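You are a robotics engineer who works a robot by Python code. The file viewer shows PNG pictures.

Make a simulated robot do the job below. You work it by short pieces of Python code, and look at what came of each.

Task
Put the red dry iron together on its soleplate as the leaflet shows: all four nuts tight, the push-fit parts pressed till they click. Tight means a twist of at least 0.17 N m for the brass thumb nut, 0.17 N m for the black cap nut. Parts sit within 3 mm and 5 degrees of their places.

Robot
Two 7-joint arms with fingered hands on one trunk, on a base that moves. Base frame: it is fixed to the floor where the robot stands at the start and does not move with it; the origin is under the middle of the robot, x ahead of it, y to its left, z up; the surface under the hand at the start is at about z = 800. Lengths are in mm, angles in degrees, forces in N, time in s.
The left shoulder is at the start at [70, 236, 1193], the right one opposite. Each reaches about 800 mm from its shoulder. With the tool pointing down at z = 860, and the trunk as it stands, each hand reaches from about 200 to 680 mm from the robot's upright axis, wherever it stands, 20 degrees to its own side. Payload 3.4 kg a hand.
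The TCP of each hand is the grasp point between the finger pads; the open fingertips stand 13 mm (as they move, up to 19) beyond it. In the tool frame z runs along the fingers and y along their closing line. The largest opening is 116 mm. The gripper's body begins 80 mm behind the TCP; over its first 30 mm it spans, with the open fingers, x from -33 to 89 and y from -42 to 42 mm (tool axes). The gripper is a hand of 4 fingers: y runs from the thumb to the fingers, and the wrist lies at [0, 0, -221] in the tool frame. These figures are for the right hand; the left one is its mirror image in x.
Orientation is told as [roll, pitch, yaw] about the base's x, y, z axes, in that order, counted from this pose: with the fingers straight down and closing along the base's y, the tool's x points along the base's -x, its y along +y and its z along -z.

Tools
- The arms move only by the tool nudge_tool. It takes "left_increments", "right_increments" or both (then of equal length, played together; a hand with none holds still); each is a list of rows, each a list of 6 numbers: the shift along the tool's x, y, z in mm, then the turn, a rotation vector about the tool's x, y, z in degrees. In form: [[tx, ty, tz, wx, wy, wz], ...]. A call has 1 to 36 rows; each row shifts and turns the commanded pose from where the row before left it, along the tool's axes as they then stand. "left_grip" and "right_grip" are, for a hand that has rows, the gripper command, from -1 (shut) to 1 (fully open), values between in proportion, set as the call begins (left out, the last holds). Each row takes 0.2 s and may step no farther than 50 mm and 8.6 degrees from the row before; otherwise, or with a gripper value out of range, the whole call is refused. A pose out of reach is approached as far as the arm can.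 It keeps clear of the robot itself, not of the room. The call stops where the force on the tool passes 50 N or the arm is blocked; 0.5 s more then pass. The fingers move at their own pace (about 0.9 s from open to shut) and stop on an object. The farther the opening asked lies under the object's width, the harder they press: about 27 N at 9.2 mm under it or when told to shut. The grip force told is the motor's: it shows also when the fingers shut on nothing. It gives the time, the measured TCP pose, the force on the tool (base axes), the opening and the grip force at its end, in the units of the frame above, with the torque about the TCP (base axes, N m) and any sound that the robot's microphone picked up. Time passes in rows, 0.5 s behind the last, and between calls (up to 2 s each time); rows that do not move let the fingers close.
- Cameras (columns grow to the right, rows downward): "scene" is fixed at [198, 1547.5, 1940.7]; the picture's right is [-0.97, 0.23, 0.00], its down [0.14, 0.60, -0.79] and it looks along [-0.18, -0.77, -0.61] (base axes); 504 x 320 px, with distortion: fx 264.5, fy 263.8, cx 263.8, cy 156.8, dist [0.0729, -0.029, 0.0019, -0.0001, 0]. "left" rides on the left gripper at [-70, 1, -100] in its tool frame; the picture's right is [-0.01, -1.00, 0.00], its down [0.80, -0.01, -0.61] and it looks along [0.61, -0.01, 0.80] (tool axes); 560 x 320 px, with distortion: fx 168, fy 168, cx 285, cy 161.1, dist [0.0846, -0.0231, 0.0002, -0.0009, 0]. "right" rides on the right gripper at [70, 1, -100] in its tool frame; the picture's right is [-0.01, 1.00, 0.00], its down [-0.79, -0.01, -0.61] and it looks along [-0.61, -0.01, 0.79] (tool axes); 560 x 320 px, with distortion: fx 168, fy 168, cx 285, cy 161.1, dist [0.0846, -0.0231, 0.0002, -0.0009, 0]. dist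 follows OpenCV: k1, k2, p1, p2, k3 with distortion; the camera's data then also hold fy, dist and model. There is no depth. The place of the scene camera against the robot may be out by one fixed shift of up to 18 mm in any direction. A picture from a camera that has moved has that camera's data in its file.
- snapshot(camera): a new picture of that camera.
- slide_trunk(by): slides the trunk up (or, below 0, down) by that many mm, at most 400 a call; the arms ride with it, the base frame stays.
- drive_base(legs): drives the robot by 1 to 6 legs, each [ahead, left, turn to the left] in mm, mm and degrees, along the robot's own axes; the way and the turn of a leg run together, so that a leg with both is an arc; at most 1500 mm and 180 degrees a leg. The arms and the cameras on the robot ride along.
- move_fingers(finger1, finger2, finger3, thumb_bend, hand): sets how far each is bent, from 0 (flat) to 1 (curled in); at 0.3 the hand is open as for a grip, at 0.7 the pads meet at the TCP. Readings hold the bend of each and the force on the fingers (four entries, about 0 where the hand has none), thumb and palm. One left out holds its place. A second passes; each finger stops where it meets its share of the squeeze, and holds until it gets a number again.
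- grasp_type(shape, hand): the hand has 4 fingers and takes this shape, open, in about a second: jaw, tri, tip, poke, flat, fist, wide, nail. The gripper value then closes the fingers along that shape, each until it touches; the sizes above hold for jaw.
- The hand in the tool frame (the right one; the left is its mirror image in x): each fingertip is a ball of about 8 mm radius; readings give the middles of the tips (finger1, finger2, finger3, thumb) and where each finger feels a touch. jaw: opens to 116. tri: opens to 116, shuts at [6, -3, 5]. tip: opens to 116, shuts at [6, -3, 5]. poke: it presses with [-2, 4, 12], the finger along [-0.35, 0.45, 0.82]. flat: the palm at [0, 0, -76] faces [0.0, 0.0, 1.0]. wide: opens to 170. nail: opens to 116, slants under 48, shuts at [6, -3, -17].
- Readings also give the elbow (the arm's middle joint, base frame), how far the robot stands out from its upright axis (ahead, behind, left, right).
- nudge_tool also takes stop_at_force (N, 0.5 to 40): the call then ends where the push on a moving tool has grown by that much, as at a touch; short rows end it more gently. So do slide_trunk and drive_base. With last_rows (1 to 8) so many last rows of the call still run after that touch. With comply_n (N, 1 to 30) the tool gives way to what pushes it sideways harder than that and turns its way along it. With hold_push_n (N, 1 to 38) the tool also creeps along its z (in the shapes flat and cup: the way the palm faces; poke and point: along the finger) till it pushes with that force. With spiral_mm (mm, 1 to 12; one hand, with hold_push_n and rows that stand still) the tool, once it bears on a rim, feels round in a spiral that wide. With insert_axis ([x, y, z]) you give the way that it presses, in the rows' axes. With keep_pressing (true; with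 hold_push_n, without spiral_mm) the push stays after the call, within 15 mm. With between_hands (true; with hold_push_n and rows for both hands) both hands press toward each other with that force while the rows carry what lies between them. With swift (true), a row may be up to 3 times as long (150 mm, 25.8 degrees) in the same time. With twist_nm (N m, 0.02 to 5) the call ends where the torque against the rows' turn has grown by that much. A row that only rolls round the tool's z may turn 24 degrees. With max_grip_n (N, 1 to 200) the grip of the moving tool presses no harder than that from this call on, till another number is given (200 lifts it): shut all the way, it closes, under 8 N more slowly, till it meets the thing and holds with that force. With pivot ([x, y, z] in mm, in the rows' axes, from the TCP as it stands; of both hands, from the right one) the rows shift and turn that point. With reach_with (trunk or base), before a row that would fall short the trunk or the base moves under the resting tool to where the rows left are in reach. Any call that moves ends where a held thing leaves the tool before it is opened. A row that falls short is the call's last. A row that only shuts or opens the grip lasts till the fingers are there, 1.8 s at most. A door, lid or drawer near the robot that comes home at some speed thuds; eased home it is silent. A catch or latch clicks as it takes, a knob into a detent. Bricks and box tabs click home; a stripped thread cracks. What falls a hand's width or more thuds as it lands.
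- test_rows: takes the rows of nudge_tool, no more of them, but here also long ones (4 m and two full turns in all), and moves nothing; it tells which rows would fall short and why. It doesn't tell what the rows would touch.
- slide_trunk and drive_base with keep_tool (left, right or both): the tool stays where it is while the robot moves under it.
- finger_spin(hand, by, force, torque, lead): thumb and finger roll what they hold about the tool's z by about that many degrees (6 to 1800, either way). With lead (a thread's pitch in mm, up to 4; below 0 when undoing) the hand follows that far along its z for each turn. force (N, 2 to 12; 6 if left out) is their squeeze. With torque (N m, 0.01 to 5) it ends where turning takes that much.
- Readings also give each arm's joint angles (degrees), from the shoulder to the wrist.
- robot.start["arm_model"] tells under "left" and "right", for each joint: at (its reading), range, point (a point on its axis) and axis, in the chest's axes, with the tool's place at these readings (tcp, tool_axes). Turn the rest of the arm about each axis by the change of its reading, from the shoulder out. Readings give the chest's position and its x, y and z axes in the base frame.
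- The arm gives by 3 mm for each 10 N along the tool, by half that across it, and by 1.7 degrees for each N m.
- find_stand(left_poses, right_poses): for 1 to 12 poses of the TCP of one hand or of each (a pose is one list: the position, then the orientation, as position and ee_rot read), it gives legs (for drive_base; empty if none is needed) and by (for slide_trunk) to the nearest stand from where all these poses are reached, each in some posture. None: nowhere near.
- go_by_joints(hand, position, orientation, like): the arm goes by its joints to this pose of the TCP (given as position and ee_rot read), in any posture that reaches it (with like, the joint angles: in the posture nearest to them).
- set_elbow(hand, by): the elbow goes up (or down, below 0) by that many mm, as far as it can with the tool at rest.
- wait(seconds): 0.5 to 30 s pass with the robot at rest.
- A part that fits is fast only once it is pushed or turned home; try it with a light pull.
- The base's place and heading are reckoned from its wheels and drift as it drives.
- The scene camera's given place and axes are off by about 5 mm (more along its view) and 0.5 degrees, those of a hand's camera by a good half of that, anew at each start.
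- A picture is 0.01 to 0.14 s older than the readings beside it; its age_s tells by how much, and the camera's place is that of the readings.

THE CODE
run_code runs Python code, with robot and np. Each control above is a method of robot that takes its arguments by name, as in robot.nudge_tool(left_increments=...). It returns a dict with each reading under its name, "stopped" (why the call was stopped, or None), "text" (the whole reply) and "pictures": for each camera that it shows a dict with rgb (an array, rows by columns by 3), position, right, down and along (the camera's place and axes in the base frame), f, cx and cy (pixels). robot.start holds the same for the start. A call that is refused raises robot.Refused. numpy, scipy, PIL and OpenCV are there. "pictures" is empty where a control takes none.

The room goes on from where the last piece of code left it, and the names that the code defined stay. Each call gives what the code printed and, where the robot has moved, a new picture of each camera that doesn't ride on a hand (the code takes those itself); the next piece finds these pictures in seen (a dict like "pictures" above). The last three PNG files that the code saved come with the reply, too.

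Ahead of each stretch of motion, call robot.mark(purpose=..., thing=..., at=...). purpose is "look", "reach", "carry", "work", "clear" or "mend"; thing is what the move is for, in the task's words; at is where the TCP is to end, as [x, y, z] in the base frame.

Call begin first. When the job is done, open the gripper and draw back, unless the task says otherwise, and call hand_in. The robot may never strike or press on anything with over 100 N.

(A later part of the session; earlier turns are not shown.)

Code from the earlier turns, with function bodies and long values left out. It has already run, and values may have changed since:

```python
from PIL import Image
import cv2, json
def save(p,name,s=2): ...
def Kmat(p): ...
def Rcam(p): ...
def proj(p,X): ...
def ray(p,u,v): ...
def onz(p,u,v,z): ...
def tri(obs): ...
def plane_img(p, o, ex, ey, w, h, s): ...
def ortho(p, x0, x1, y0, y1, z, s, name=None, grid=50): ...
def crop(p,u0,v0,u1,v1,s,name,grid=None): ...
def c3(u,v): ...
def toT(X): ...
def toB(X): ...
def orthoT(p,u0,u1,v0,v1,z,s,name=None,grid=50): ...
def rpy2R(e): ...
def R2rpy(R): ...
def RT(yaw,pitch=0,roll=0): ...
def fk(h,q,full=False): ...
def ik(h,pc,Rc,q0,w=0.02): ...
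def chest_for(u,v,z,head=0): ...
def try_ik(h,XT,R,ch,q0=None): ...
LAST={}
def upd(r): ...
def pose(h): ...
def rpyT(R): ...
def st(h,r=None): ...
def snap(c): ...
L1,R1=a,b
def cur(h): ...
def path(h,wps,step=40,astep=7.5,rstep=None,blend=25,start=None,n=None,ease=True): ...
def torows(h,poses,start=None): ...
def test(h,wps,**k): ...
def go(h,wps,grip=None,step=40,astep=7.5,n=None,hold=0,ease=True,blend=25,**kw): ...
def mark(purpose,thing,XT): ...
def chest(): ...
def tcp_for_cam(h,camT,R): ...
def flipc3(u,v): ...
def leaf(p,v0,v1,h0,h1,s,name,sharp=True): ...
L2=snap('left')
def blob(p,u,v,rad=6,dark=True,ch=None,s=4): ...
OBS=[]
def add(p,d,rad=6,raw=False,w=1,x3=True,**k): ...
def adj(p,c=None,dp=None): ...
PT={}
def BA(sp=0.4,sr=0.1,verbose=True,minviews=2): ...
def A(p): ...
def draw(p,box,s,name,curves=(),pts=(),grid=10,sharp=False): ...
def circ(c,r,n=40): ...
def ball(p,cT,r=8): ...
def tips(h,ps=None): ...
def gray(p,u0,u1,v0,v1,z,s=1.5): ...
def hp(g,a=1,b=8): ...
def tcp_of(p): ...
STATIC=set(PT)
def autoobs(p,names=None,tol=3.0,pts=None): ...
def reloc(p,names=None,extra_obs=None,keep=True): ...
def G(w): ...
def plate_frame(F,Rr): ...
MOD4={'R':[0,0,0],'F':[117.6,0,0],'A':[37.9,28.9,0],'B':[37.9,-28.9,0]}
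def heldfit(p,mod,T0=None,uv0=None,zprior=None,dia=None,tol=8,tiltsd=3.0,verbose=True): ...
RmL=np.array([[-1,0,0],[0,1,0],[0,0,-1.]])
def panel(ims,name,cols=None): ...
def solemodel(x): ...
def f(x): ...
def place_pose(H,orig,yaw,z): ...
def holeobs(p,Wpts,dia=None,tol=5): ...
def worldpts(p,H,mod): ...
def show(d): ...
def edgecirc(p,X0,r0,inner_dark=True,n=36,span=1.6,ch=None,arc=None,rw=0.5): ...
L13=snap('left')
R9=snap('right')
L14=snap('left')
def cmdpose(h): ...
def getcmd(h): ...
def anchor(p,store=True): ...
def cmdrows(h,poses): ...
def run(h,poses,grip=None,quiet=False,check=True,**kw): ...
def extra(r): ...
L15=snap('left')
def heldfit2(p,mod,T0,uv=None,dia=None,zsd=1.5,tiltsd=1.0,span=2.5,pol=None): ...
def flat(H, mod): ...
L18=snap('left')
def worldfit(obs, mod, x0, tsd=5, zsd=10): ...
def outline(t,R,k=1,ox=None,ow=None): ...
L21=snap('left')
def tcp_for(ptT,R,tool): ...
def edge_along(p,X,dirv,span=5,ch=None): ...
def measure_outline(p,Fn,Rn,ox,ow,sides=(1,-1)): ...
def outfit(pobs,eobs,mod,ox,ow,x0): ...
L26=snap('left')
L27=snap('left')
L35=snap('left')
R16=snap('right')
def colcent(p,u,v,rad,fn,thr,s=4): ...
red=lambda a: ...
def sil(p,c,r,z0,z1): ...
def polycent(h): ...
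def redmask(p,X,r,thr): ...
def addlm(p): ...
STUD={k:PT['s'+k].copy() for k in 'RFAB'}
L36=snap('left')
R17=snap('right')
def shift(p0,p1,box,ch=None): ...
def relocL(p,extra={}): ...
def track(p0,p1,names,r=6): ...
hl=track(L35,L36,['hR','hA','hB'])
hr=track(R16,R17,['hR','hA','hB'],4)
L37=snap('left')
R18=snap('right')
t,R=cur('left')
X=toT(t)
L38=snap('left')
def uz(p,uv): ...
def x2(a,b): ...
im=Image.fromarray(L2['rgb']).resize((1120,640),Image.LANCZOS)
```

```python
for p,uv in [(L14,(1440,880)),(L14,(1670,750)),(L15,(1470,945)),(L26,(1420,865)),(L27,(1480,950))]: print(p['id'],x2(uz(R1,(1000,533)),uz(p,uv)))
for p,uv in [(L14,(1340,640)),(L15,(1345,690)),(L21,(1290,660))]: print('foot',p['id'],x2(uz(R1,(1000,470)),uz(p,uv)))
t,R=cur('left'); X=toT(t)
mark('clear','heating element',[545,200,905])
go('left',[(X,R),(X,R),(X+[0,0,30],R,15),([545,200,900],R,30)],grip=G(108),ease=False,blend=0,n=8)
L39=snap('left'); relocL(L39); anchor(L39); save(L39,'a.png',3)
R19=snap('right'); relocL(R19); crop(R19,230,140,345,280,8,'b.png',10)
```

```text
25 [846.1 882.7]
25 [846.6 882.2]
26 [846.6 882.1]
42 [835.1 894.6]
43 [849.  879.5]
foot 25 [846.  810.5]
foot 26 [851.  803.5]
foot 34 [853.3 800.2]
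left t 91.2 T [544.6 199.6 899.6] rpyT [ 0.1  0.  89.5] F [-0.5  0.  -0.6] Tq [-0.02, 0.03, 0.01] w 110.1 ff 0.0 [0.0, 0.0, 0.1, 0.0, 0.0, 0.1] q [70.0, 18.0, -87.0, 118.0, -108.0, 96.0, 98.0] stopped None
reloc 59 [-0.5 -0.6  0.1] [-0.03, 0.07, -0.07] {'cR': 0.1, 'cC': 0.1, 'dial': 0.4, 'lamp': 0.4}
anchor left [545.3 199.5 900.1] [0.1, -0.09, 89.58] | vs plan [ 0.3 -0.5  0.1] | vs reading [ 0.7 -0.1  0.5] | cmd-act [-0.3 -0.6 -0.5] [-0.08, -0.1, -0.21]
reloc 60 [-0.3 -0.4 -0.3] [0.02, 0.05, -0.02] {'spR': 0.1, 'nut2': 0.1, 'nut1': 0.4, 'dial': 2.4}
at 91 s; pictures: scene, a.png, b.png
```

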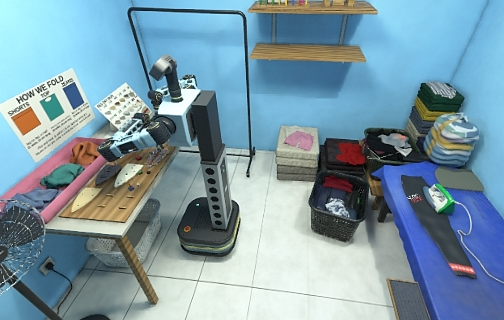

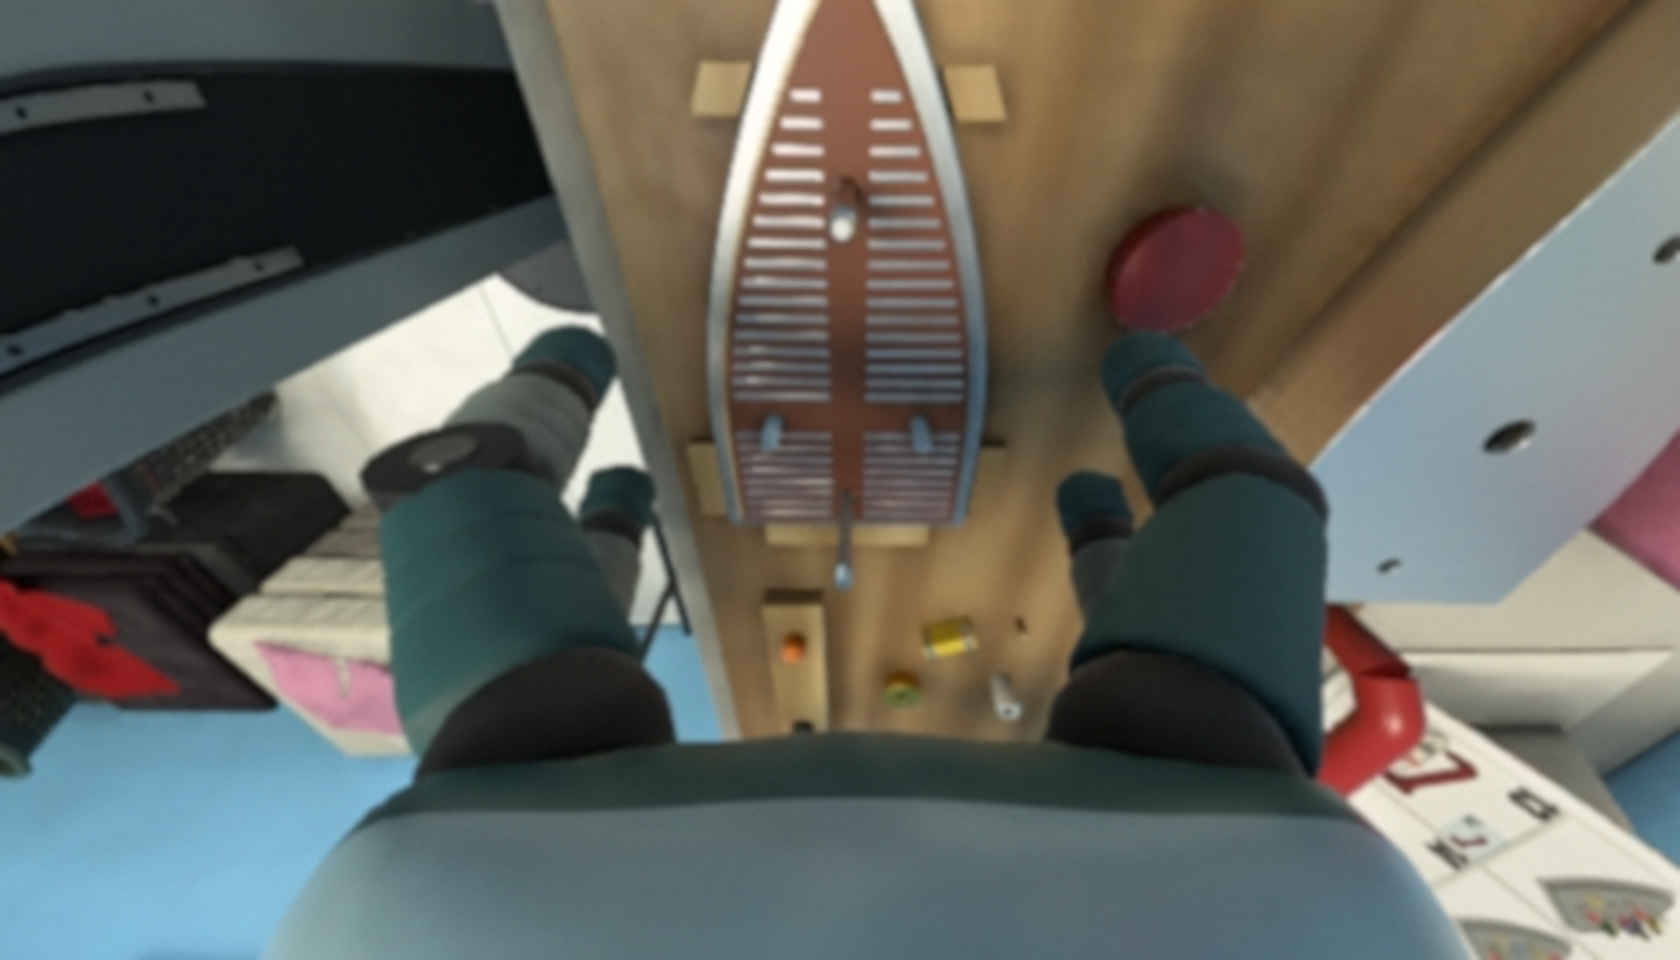

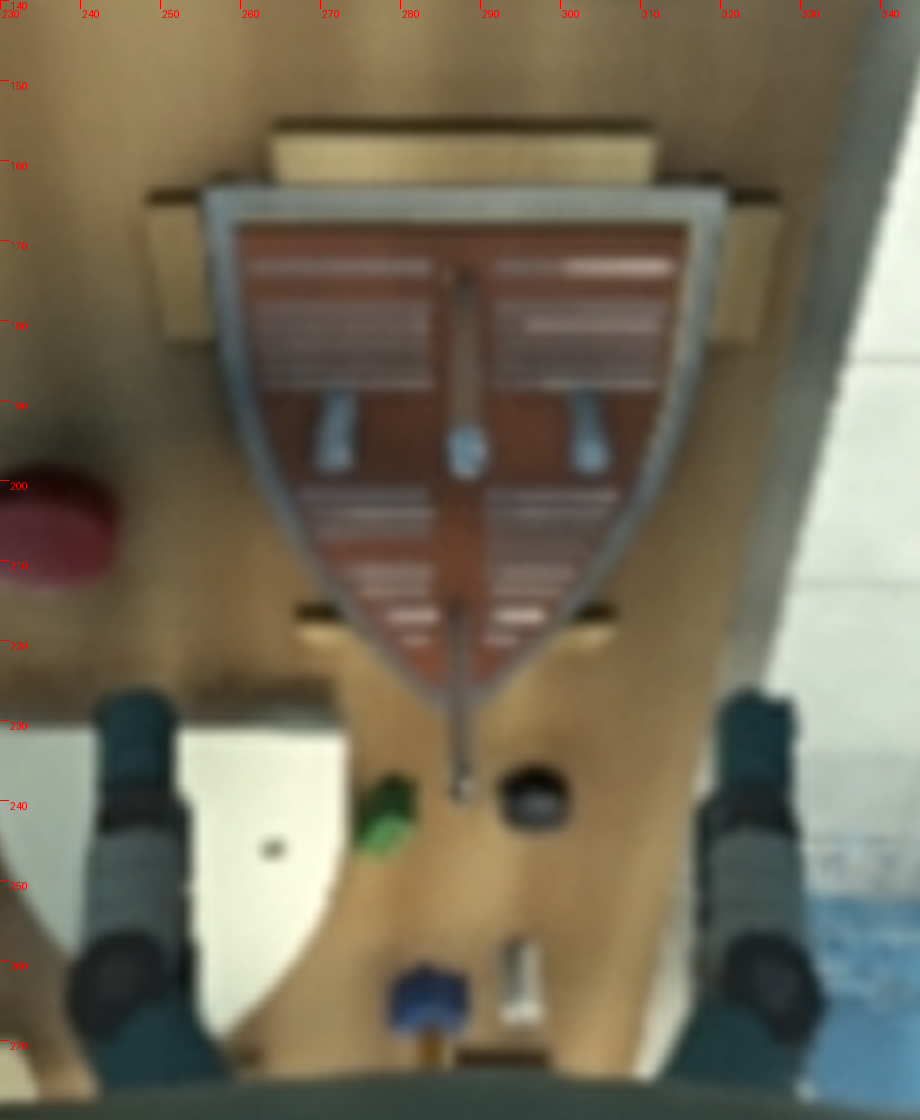

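```python
PT['m2F']=PT['m2R']+np.array([1.15,117.6,0])
d,yw=plate_frame(PT['m2F'],PT['m2R']); g=PT['m2R']+d*34; print(g,yw)
mark('reach','second mica sheet',[g[0],g[1],826])
R=RT(90+yw)
go('left',[([640,380,905],R,48),([g[0]-10,g[1]-20,890],R,48),([g[0],g[1],850],R,20)],grip=G(108))
L40=snap('left'); reloc(L40); anchor(L40); save(L40,'a.png',3)
```

```text
[759.4 567.5 825.2] -0.5602725022597891
left t 94.1 T [759.3 568.7 850.2] rpyT [ 0.1  0.1 89.5] F [ 0.7 -0.1 -0.4] Tq [0.0, -0.04, 0.03] w 110.2 ff 0.1 [0.0, 0.0, 0.0, 0.0, 0.1, 0.0] q [71.0, 57.0, -83.0, 81.0, -99.0, 79.0, 23.0] stopped None
reloc 61 [-0.7  0.3  0.2] [-0.01, 0.03, 0.01] {'m2R': 0.1, 'm2A': 0.5, 'pF': 0.6, 'm2B': 0.2}
anchor left [758.7 568.9 850. ] [0.1, -0.03, 89.62] | vs plan [-0.7  1.5  0. ] | vs reading [-0.5  0.2 -0.2] | cmd-act [ 0.4 -1.4 -0.4] [-0.03, -0.12, -0.16]
at 94 s; pictures: scene, a.png
```

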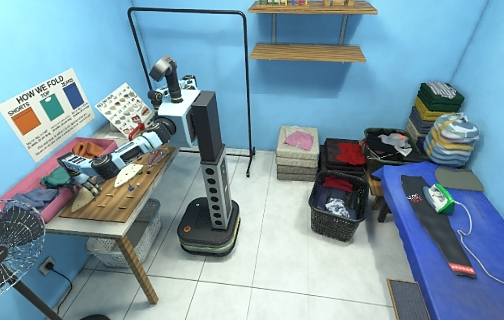

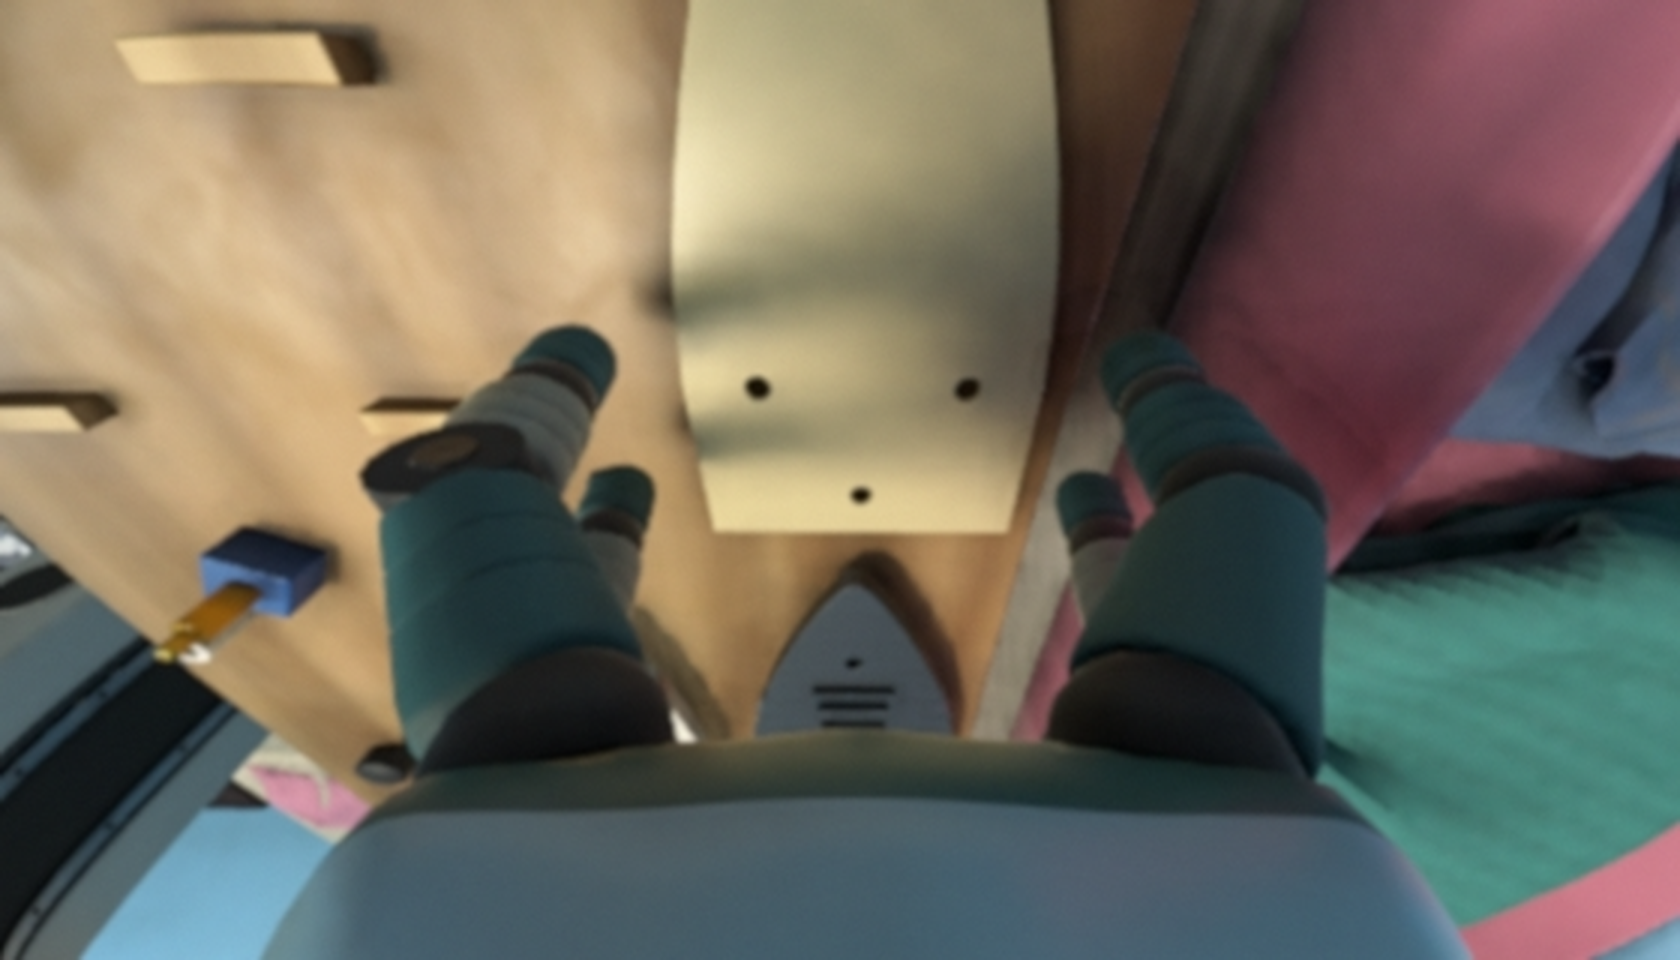

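```python
go('left',[([g[0],g[1],832],R,8),([g[0],g[1],823.5],R,2.5)],stop_at_force=2.5,ease=False,blend=0)
L41=snap('left'); reloc(L41); anchor(L41,False)
t,R=cur('left'); X=toT(t)
for n in ('m2F','m2R','m2A','m2B'): STATIC.discard(n)
run('left',[(t,R)]*4,grip=-1,max_grip_n=10); print(LAST['left_fingertips'])
mark('carry','second mica sheet',[540,160,838])
go('left',[(X+[0,0,16],R)],step=8); print(LAST['left_fingertips'])
L42=snap('left'); reloc(L42); anchor(L42,False); save(L42,'a.png',3)
```

```text
left t 96.4 T [760.5 566.6 824.8] rpyT [ 0.1  0.  89.5] F [ 0.  -0.6 -0.4] Tq [0.0, 0.02, 0.03] w 107.0 ff 0.1 [0.1, 0.1, 0.3, 0.0, 0.1, 0.1] q [69.0, 55.0, -84.0, 78.0, -100.0, 76.0, 23.0] stopped stopped in row 6 (left hand): the force on the tool changed by as much as was asked; the commanded pose now lies on the row's line, as far along as the tool got
reloc 62 [ 0.1 -0.3  0.9] [-0.07, 0.0, 0.02] {'m2R': 0.2, 'm2A': 0.5, 'pF': 0.8, 'm2B': 0.3}
anchor left [760.8 567.6 825.4] [0.07, -0.11, 89.63] | vs plan None | vs reading [0.4 1.  0.6] | cmd-act [-1.2 -1.4 -0.3] [-0.14, -0.19, -0.36]
left t 97.8 T [760.5 566.7 824.9] rpyT [ 0.1  0.  89.6] F [ 0.  -0.9  1. ] Tq [0.02, -0.02, -0.02] w 92.2 ff 10.0 [8.7, 10.8, 9.9, 0.0, 9.9, 0.1] q [69.0, 55.0, -84.0, 78.0, -100.0, 76.0, 23.0] stopped None
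[[-19.0, 55.1, 5.2], [18.4, 56.4, 5.1], [18.9, -54.6, 5.3], [-18.1, -51.2, 4.7]]
left t 98.9 T [758.4 566.9 839.2] rpyT [ 0.1  0.  89.6] F [-0.1  0.9 -0.3] Tq [-0.04, -0.0, 0.02] w 92.2 ff 9.7 [8.7, 10.9, 9.9, 0.1, 9.9, 0.0] q [70.0, 56.0, -84.0, 79.0, -99.0, 77.0, 23.0] stopped None
[[-18.8, 53.9, 4.3], [18.7, 56.2, 4.2], [18.9, -54.6, 5.3], [-18.1, -51.2, 4.7]]
reloc 63 [ 0.3 -0.2  0.3] [-0.03, -0.0, 0.02] {'pF': 0.1}
anchor left [760.6 567.4 841. ] [0.1, -0.09, 89.61] | vs plan [-0.3 -0.1 -0.4] | vs reading [2.2 0.5 1.8] | cmd-act [-0.4 -1.1 -0. ] [-0.13, -0.21, -0.35]
at 99 s; pictures: scene, a.png
```

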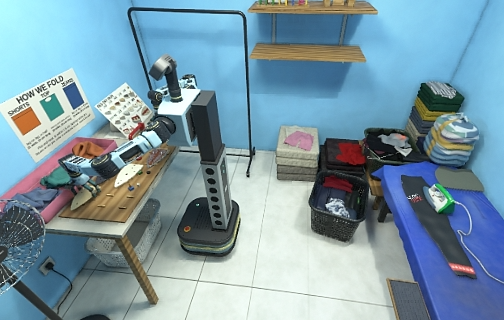

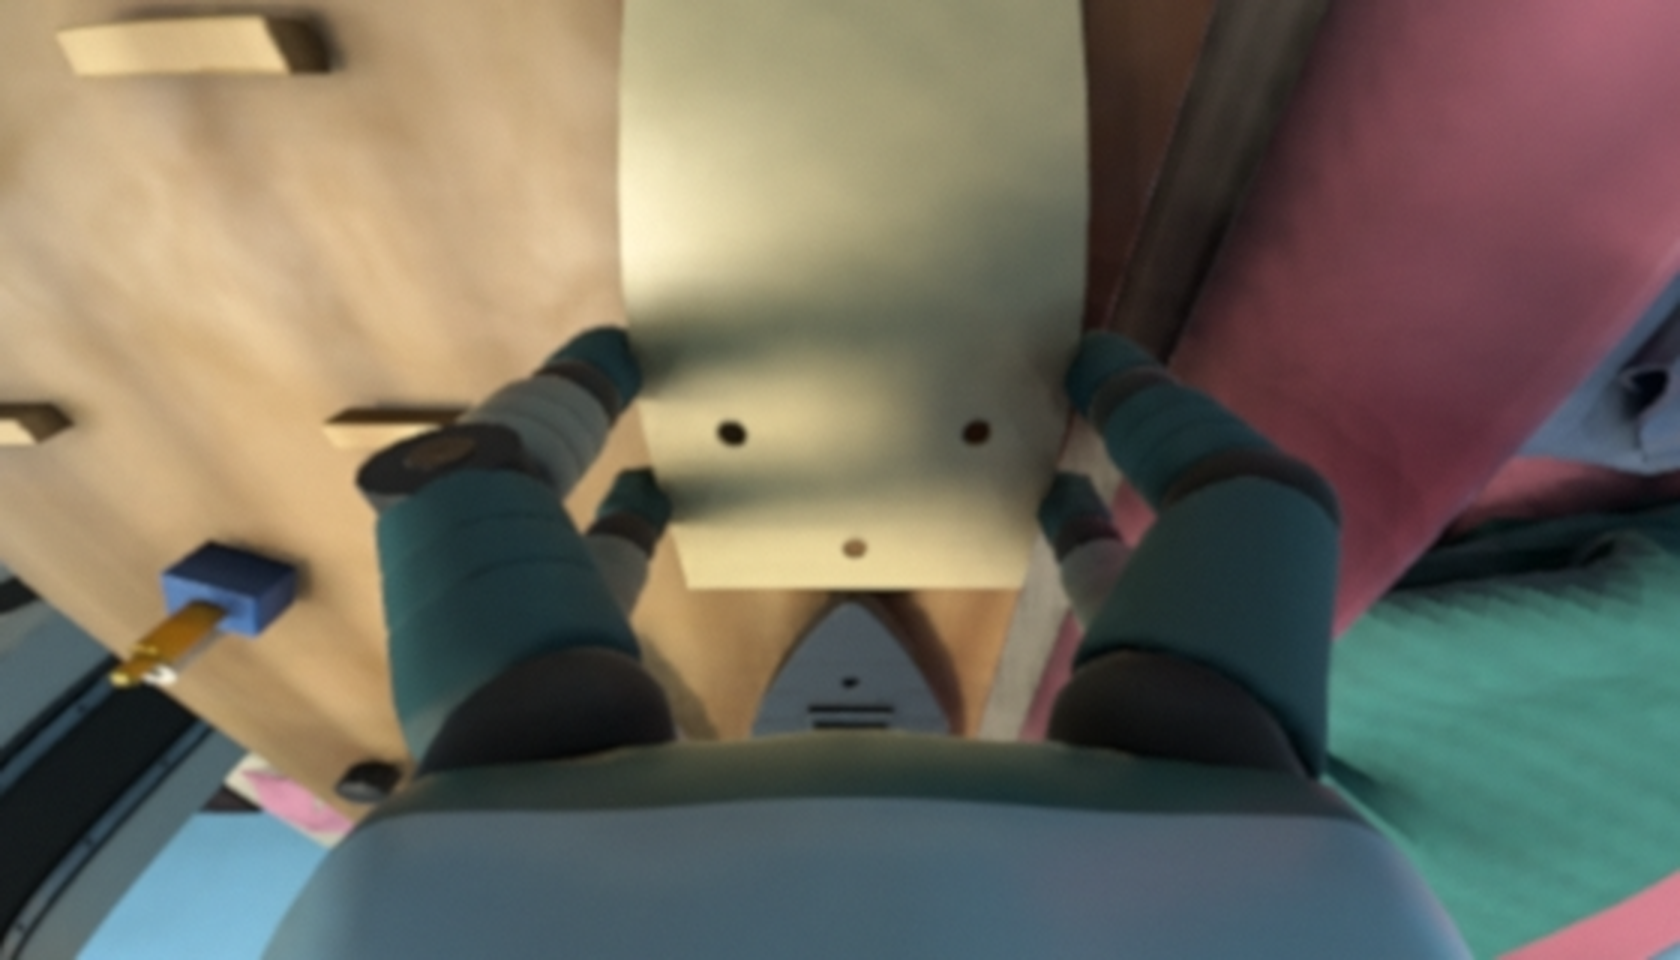

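```python
MM=dict(MOD4,cA=[-16.5,50,0],cB=[-16.5,-50,0])
uv={'A':blob(L42,*c3(732,433),8),'B':blob(L42,*c3(975,433),8),'R':blob(L42,*c3(854,548),7),'cA':c3(688,588),'cB':c3(1021,588)}
H=heldfit2(L42,{k:MM[k] for k in uv},(np.array([34,0,0.]),RmL),uv=uv,zsd=1,tiltsd=1)
SR=np.array([539.2,124.4,879]); SY=-0.4
X,R=place_pose(flat(H,MOD4),SR,SY,884.5); print(X,rpyT(R))
t,R0_=cur('left'); X0=toT(t)
go('left',[(X0+[-10,-15,35],R0_,25),([620,350,903],R,40),([550,200,903],R,35),([X[0],X[1],897],R,25),(X,R,6)],hold=1)
L43=snap('left'); R20=snap('right'); relocL(L43,{}); anchor(L43); reloc(R20); print(LAST['left_fingertips'])
save(L43,'a.png',3); crop(R20,250,180,330,260,12,'b.png',5)
```

```text
held: d [0.76, 1.14, 0.0, -0.11, 0.21, -0.69] res [-0.0, -0.1, -0.1, 0.3, 0.1, -0.1, -0.0, 0.1, 0.1, -0.1] {'A': [-2.8, 30.5, 0.1], 'B': [-3.5, -27.3, 0.2], 'R': [34.8, 1.1, 0.0], 'cA': [51.9, 50.9, -0.2], 'cB': [50.6, -49.1, 0.0]}
[541.  159.1 884.7] [ 0.   0.  88.9]
left t 103.1 T [541.8 158.7 882.3] rpyT [-0.2  0.2 88.6] F [-0.1  0.1 -0.1] Tq [-0.03, -0.0, 0.01] w 92.1 ff 9.6 [8.7, 10.7, 9.8, 0.1, 9.6, 0.1] q [69.0, 9.0, -90.0, 110.0, -111.0, 94.0, 99.0] stopped None
reloc 64 [-0.1 -0.4 -1.2] [0.01, 0.02, 0.01] {'cR': 0.0, 'dial': 0.1, 'lamp': 0.1}
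anchor left [542.  158.4 883.5] [-0.26, 0.05, 88.69] | vs plan [ 1.  -0.7 -1.2] | vs reading [ 0.2 -0.3  1.2] | cmd-act [-1.5  0.3  0.5] [0.02, 0.14, 0.01]
reloc 65 [-0.2 -0.3 -0.7] [-0.02, 0.07, 0.01] {'spR': 0.1, 'nut2': 0.1, 'nut1': 0.2}
[[-18.8, 53.9, 4.3], [18.7, 56.2, 4.2], [18.9, -54.6, 5.3], [-18.1, -51.2, 4.7]]
at 103 s; pictures: scene, a.png, b.png
```

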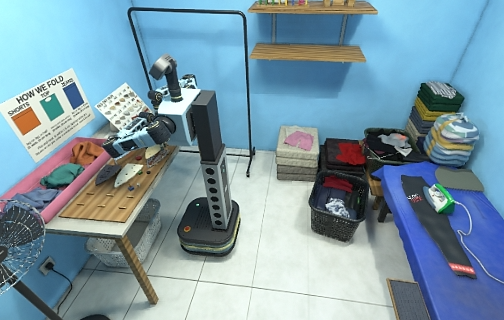

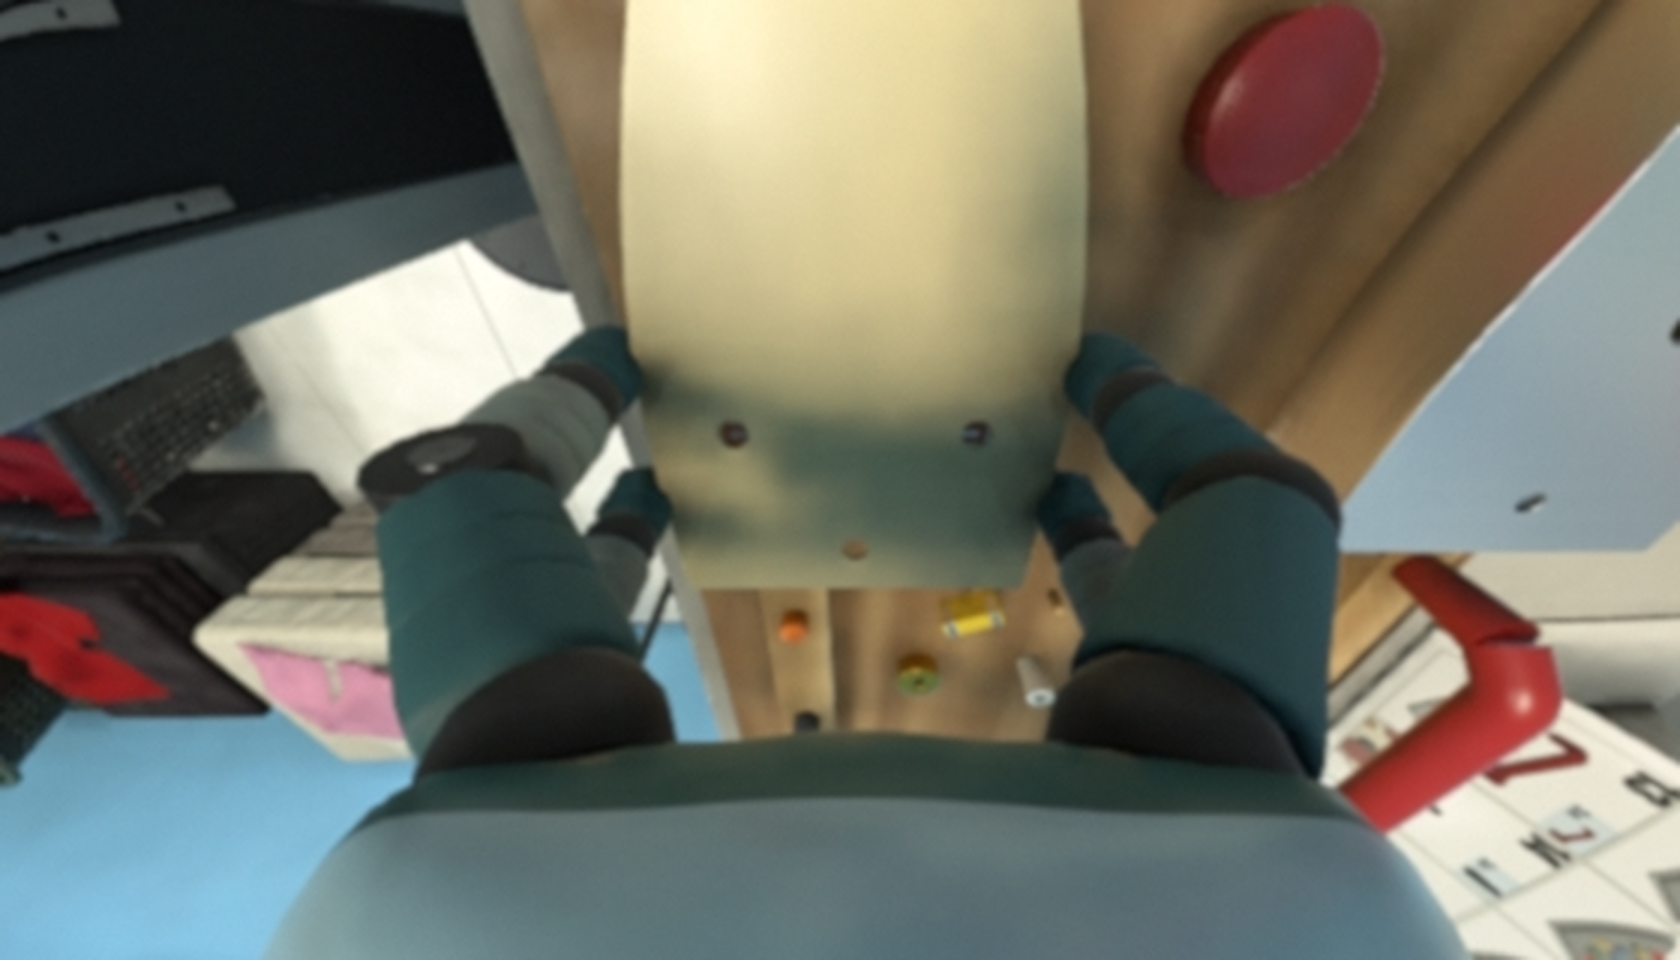

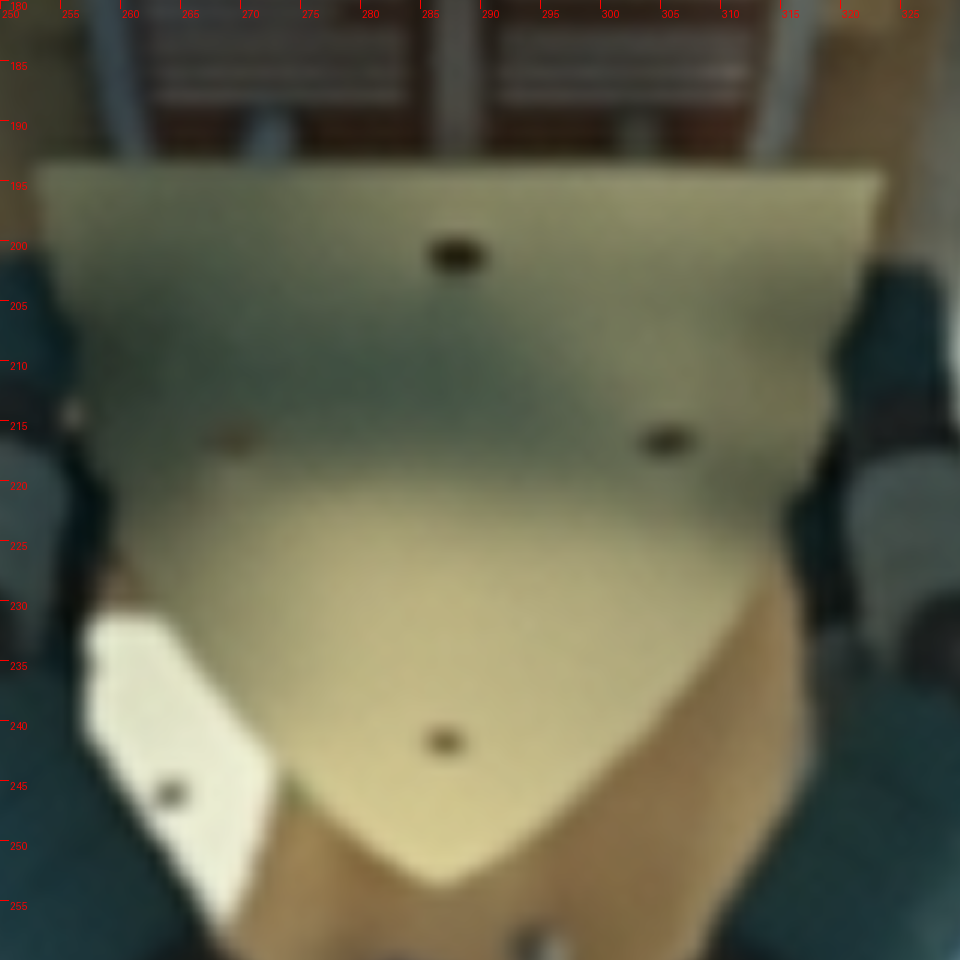

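```python
def plate2(L,Rr,lo,ro,mod,x0,tsd=2):
    obs=[(L,n,uv) for n,uv in lo.items()]+[(Rr,n,uv) for n,uv in ro.items()]
    t,R=worldfit(obs,mod,x0,tsd=tsd); W={n:t+R@np.array(mod[n],float) for n in 'RF'}; print(show(W)); return W
lo={'A':c3(733,434),'B':c3(976,433.5),'R':c3(855,549),'cA':c3(688,588),'cB':c3(1021,588)}
ro={'R':blob(R20,288,201.3,5),'F':blob(R20,287,241.8,4),'A':blob(R20,305.5,216.7,4.5),'B':(269.3,216.7)}
W=plate2(L43,R20,lo,ro,MM,[539,124,884,-0.4])
for n in 'RF': print(n,'right cam u',toT(onz(A(R20),*ro[n],W[n][2])),STUD[n])
print('L39 front tip',edgecirc(L39,STUD['F'],2,inner_dark=False,span=1.2),' L13',edgecirc(L13,STUD['F'],2,inner_dark=False,span=1.2))
for nm,box in dict(rearstud=(282,190,295,203),frontstud=(282,232,293,243),sole=(252,158,325,168),jig=(258,151,316,160)).items(): print(nm,np.round(shift(R9,R19,box),2).tolist())
```

```text
pose [540.12, 123.79, 883.82, -0.62, -0.16, 0.1] res [-0.5, -0.1, 0.2, 0.0, -0.1, -0.2, -0.1, 0.2, 0.3, 0.1, -0.2, -0.3, -0.2, 0.2, -0.3, -0.3, 0.4, -0.2]
{'R': [540.1, 123.8, 883.8], 'F': [541.4, 241.4, 883.6]}
R right cam u [539.8 124.5 883.8] [539.2 124.1 878.6]
F right cam u [541.  240.5 883.6] [539.9 242.5 879.4]
L39 front tip (array([540.8, 241.9, 879.4]), 2.12)  L13 (array([540. , 242.5, 879.4]), 1.85)
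rearstud [-3.75, 2.05]
frontstud [-4.86, -2.85]
sole [-0.17, -0.28]
jig [-0.11, -0.12]
at 103 s; pictures: none, as the robot has not moved
```

```python
t,R=cur('left'); X=toT(t)+[-0.8,0.5,0]
r=go('left',[(X+[0,0,-0.5],R,1),(X+[0,0,-10],R,1.5),([X[0],X[1],852],R,5),([X[0],X[1],838],R,3)],stop_at_force=3.5,ease=False,blend=0)
L44=snap('left'); R21=snap('right'); relocL(L44); anchor(L44)
save(L44,'a.png',3); crop(R21,230,140,345,280,8,'b.png',10)
```

```text
left t 105.4 T [539.2 160.  877. ] rpyT [-0.2  0.2 88.6] F [1.2 1.  0.1] Tq [-0.03, -0.01, 0.0] w 92.2 ff 10.5 [8.8, 10.6, 9.9, 0.0, 10.9, 0.0] q [68.0, 10.0, -90.0, 110.0, -112.0, 93.0, 99.0] stopped stopped in row 9 (left hand): the force on the tool changed by as much as was asked; the commanded pose now lies on the row's line, as far along as the tool got
reloc 66 [-1.7  1.3  0.3] [0.01, 0.18, 0.0] {'cR': 0.1, 'dial': 0.0, 'lamp': 0.4}
anchor left [539.6 159.6 878.3] [-0.2, 0.19, 88.69] | vs plan None | vs reading [ 0.4 -0.4  1.3] | cmd-act [-0.1 -0.5 -1.6] [0.15, 0.07, 0.01]
at 105 s; pictures: scene, a.png, b.png
```

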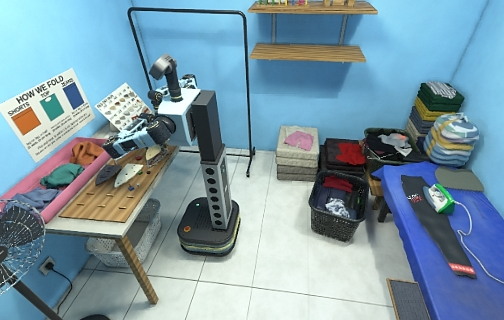

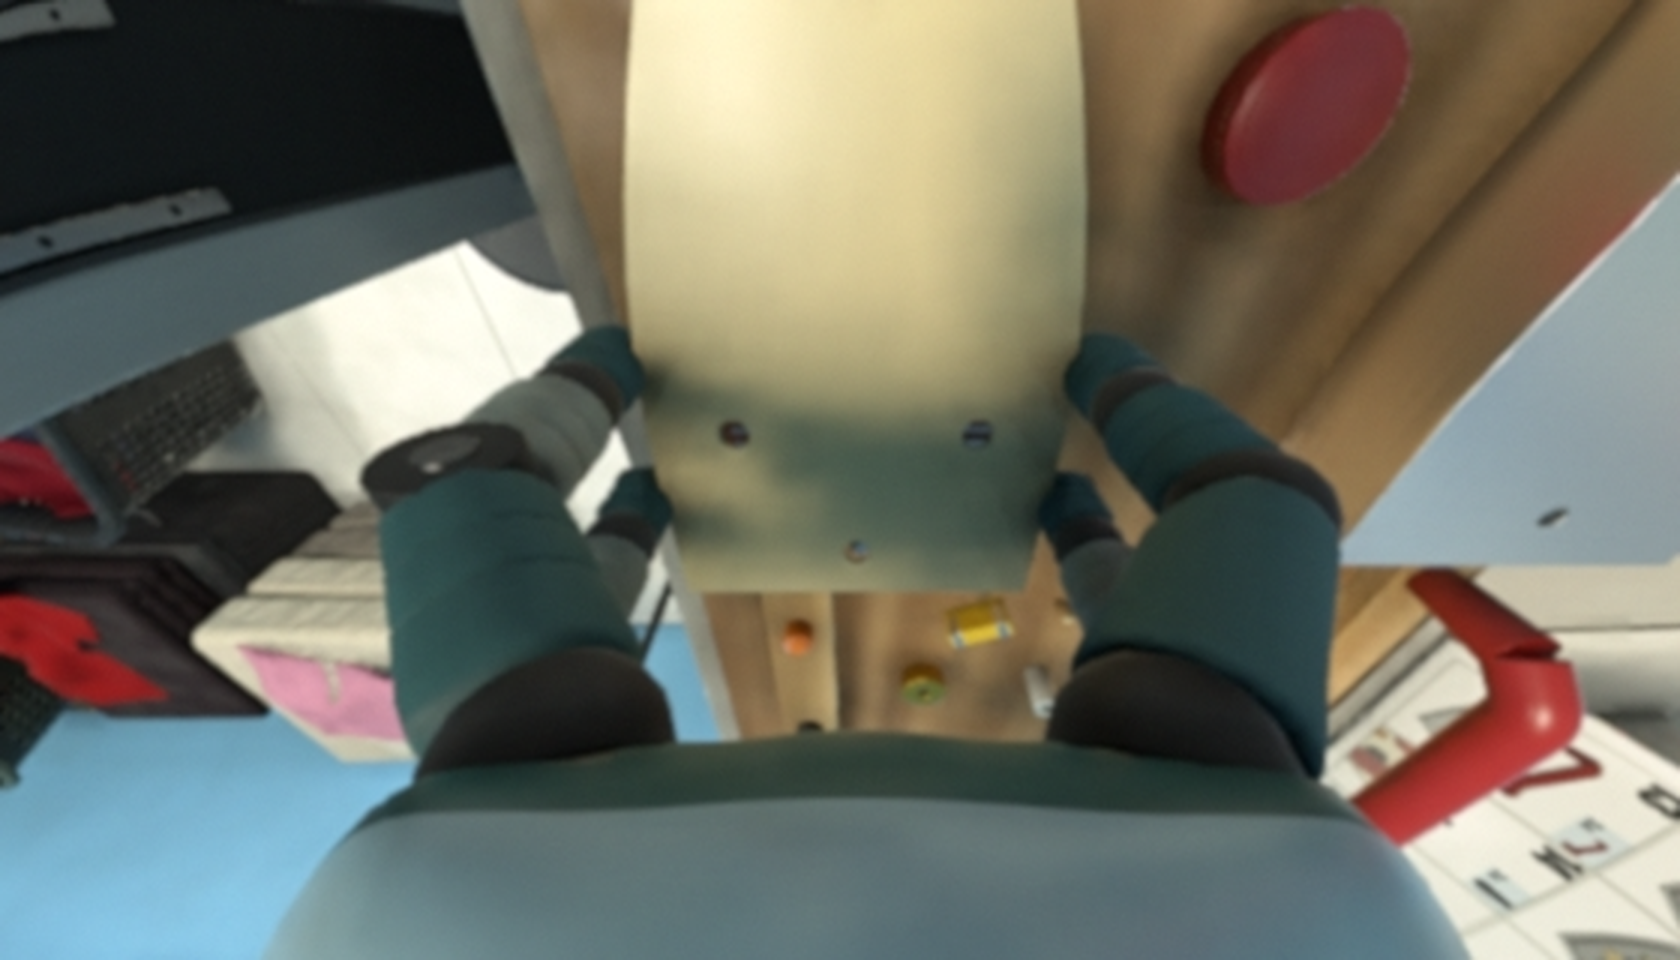

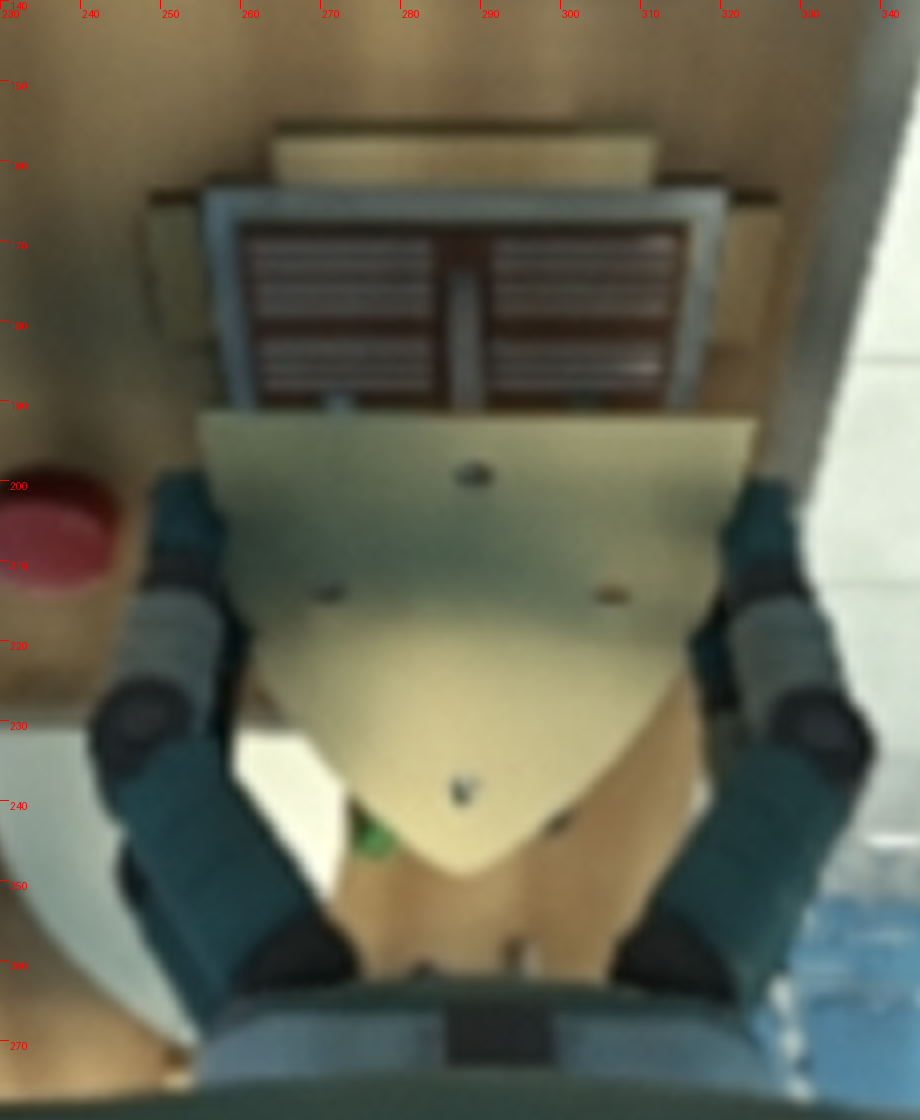

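```python
reloc(R21)
print('rear hole u',toT(onz(A(R21),*blob(R21,289.3,199.3,5),879.5)),'front',toT(onz(A(R21),287.9,238.6,877)))
t,R=cur('left'); X=toT(t)+[0.8,0,0]
r=go('left',[(X+[0,0,0.3],R,1),(X+[0,0,-6],R,1.2)],stop_at_force=4,ease=False,blend=0)
L45=snap('left'); R22=snap('right'); relocL(L45); anchor(L45)
panel([crop(L45,220,120,350,220,7,None,10), crop(R22,245,180,335,260,9,None,10)],'a.png')
```

```text
reloc 67 [-0.2 -0.2 -0.8] [-0.03, 0.08, 0.01] {'spR': 0.0, 'nut2': 0.1, 'nut1': 0.2}
rear hole u [537.8 125.4 879.5] front [539.6 241.1 877. ]
left t 107.2 T [540.6 158.3 871.1] rpyT [-0.2  0.1 88.6] F [ 0.1  0.5 -0.4] Tq [0.02, 0.01, 0.0] w 92.5 ff 9.9 [9.0, 11.0, 9.4, 0.0, 10.5, 0.0] q [68.0, 10.0, -91.0, 110.0, -112.0, 93.0, 98.0] stopped None
reloc 68 [-0.3  0.3 -0. ] [0.01, -0.03, -0.02] {'cR': 0.1, 'dial': 0.0, 'lamp': 0.2}
anchor left [541.1 159.7 871.9] [-0.33, 0.07, 88.66] | vs plan [ 0.7  0.1 -0.3] | vs reading [0.5 1.5 0.8] | cmd-act [-0.8 -0.5 -0.9] [0.03, 0.19, 0.04]
at 107 s; pictures: scene, a.png
```

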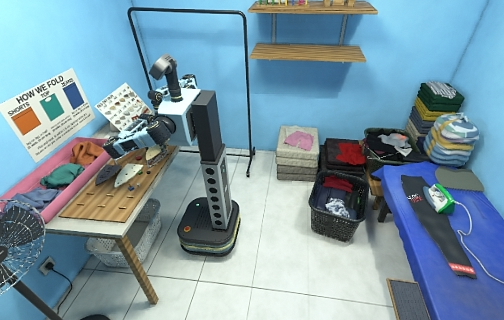

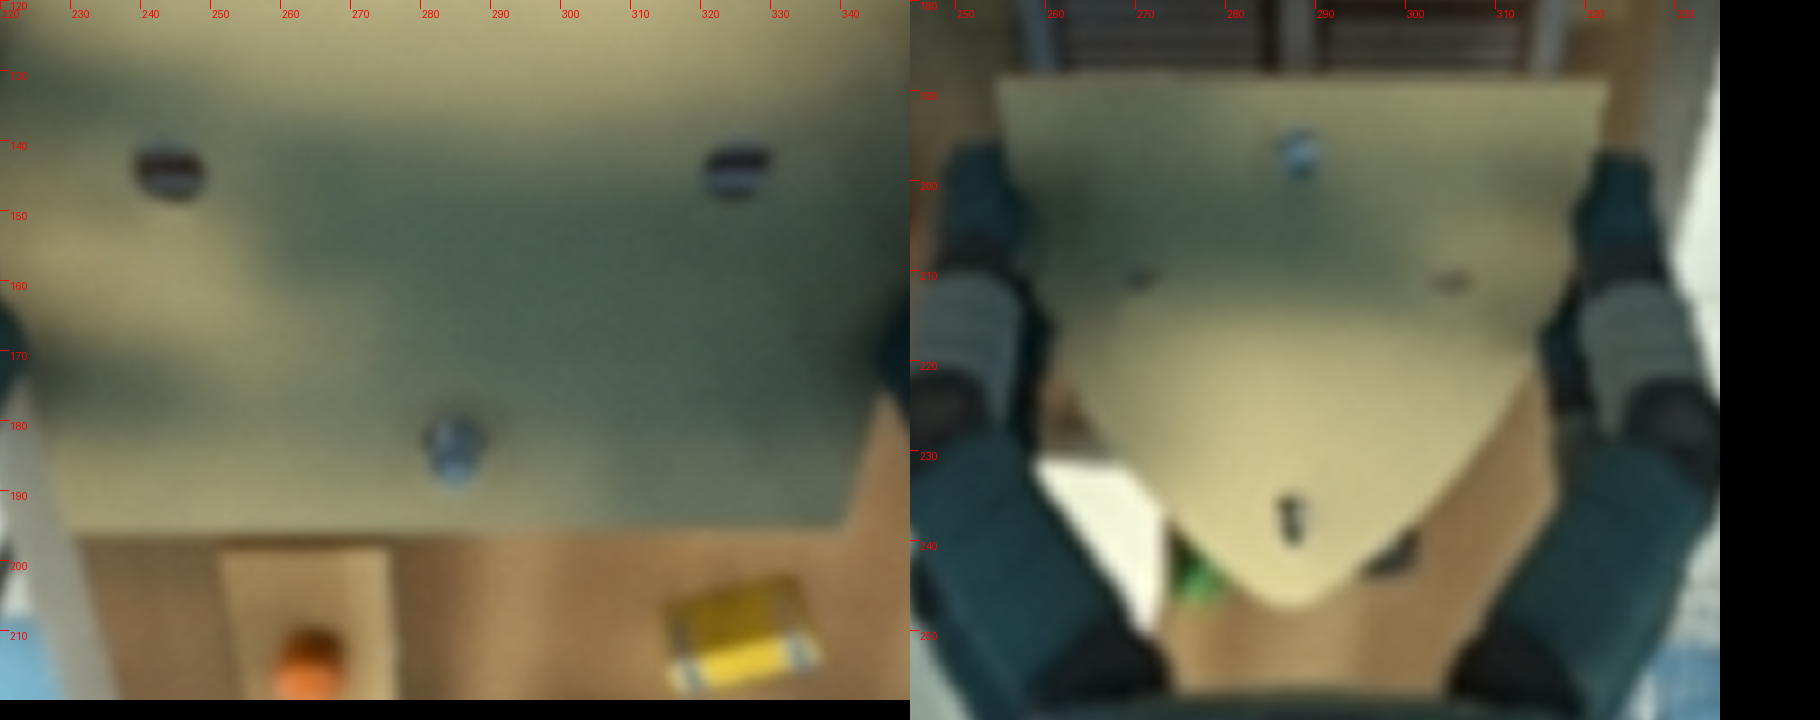

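```python
t,R=cur('left'); X=toT(t)
r=go('left',[([X[0],X[1],852],R,5),([X[0],X[1],838.5],R,3)],stop_at_force=4,ease=False,blend=0)
assert pose('left')[0][2]<843
t,R=cur('left'); X=toT(t)
mark('clear','second mica sheet',[545,190,900])
go('left',[(X+[0,0,2],R,1),(X+[0,0,32],R,15),([548,195,900],R,30)],grip=G(106),ease=False,blend=0)
L46=snap('left'); relocL(L46); anchor(L46); save(L46,'b.png',2)
PT['pR']=np.array([756.6,333.7,832.4])
d,yw=plate_frame(PT['pF'],PT['pR']); g=PT['pR']+d*36; print(g,yw)
mark('reach','pressure plate',[g[0],g[1],826])
R=RT(90+yw)
go('left',[([g[0]-30,g[1]-25,895],R,48),([g[0],g[1],868],R,25),([g[0],g[1],852],R,10)],grip=G(102))
L47=snap('left'); reloc(L47); anchor(L47); save(L47,'a.png',3)
```

```text
left t 109.5 T [539.7 159.7 837.4] rpyT [-0.1  0.  88.6] F [-0.   0.1 -1. ] Tq [-0.01, 0.02, 0.0] w 92.5 ff 9.8 [8.9, 11.0, 9.5, 0.0, 10.3, 0.0] q [65.0, 9.0, -94.0, 107.0, -116.0, 89.0, 97.0] stopped None
left t 112.0 T [545.7 195.2 903.3] rpyT [-0.2  0.1 88.6] F [ 0.1 -0.4  0.5] Tq [0.02, 0.02, 0.0] w 105.2 ff 0.0 [0.0, 0.0, 0.1, 0.0, 0.1, 0.0] q [70.0, 17.0, -87.0, 117.0, -108.0, 96.0, 98.0] stopped None
reloc 70 [ 0.   0.2 -0.1] [0.03, 0.1, -0.04] {'cR': 0.1, 'cC': 0.3, 'dial': 0.5, 'lamp': 0.7}
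anchor left [545.9 195.9 904.5] [-0.1, 0.03, 88.69] | vs plan [-2.1  0.9  4.5] | vs reading [0.2 0.7 1.2] | cmd-act [ 1.2 -1.8 -5.2] [-0.0, -0.04, 0.02]
[756.9 369.7 832.4] -0.42507794514593683
left t 114.3 T [755.7 369.5 851.7] rpyT [-0.2  0.1 89.5] F [-0.2 -0.2 -0.5] Tq [-0.0, -0.02, 0.0] w 100.4 ff 0.1 [0.0, 0.0, 0.0, 0.0, 0.0, 0.0] q [71.0, 35.0, -84.0, 84.0, -105.0, 83.0, 49.0] stopped None
reloc 71 [-1.   0.4 -0.3] [0.04, 0.04, -0.0] {'pB': 0.2, 'pA': 0.1}
anchor left [756.9 370.6 853.2] [-0.14, 0.03, 89.6] | vs plan [0.  0.9 1.2] | vs reading [1.2 1.1 1.5] | cmd-act [ 0.1 -0.4 -1.5] [0.03, 0.16, -0.02]
at 114 s; pictures: scene, b.png, a.png
```

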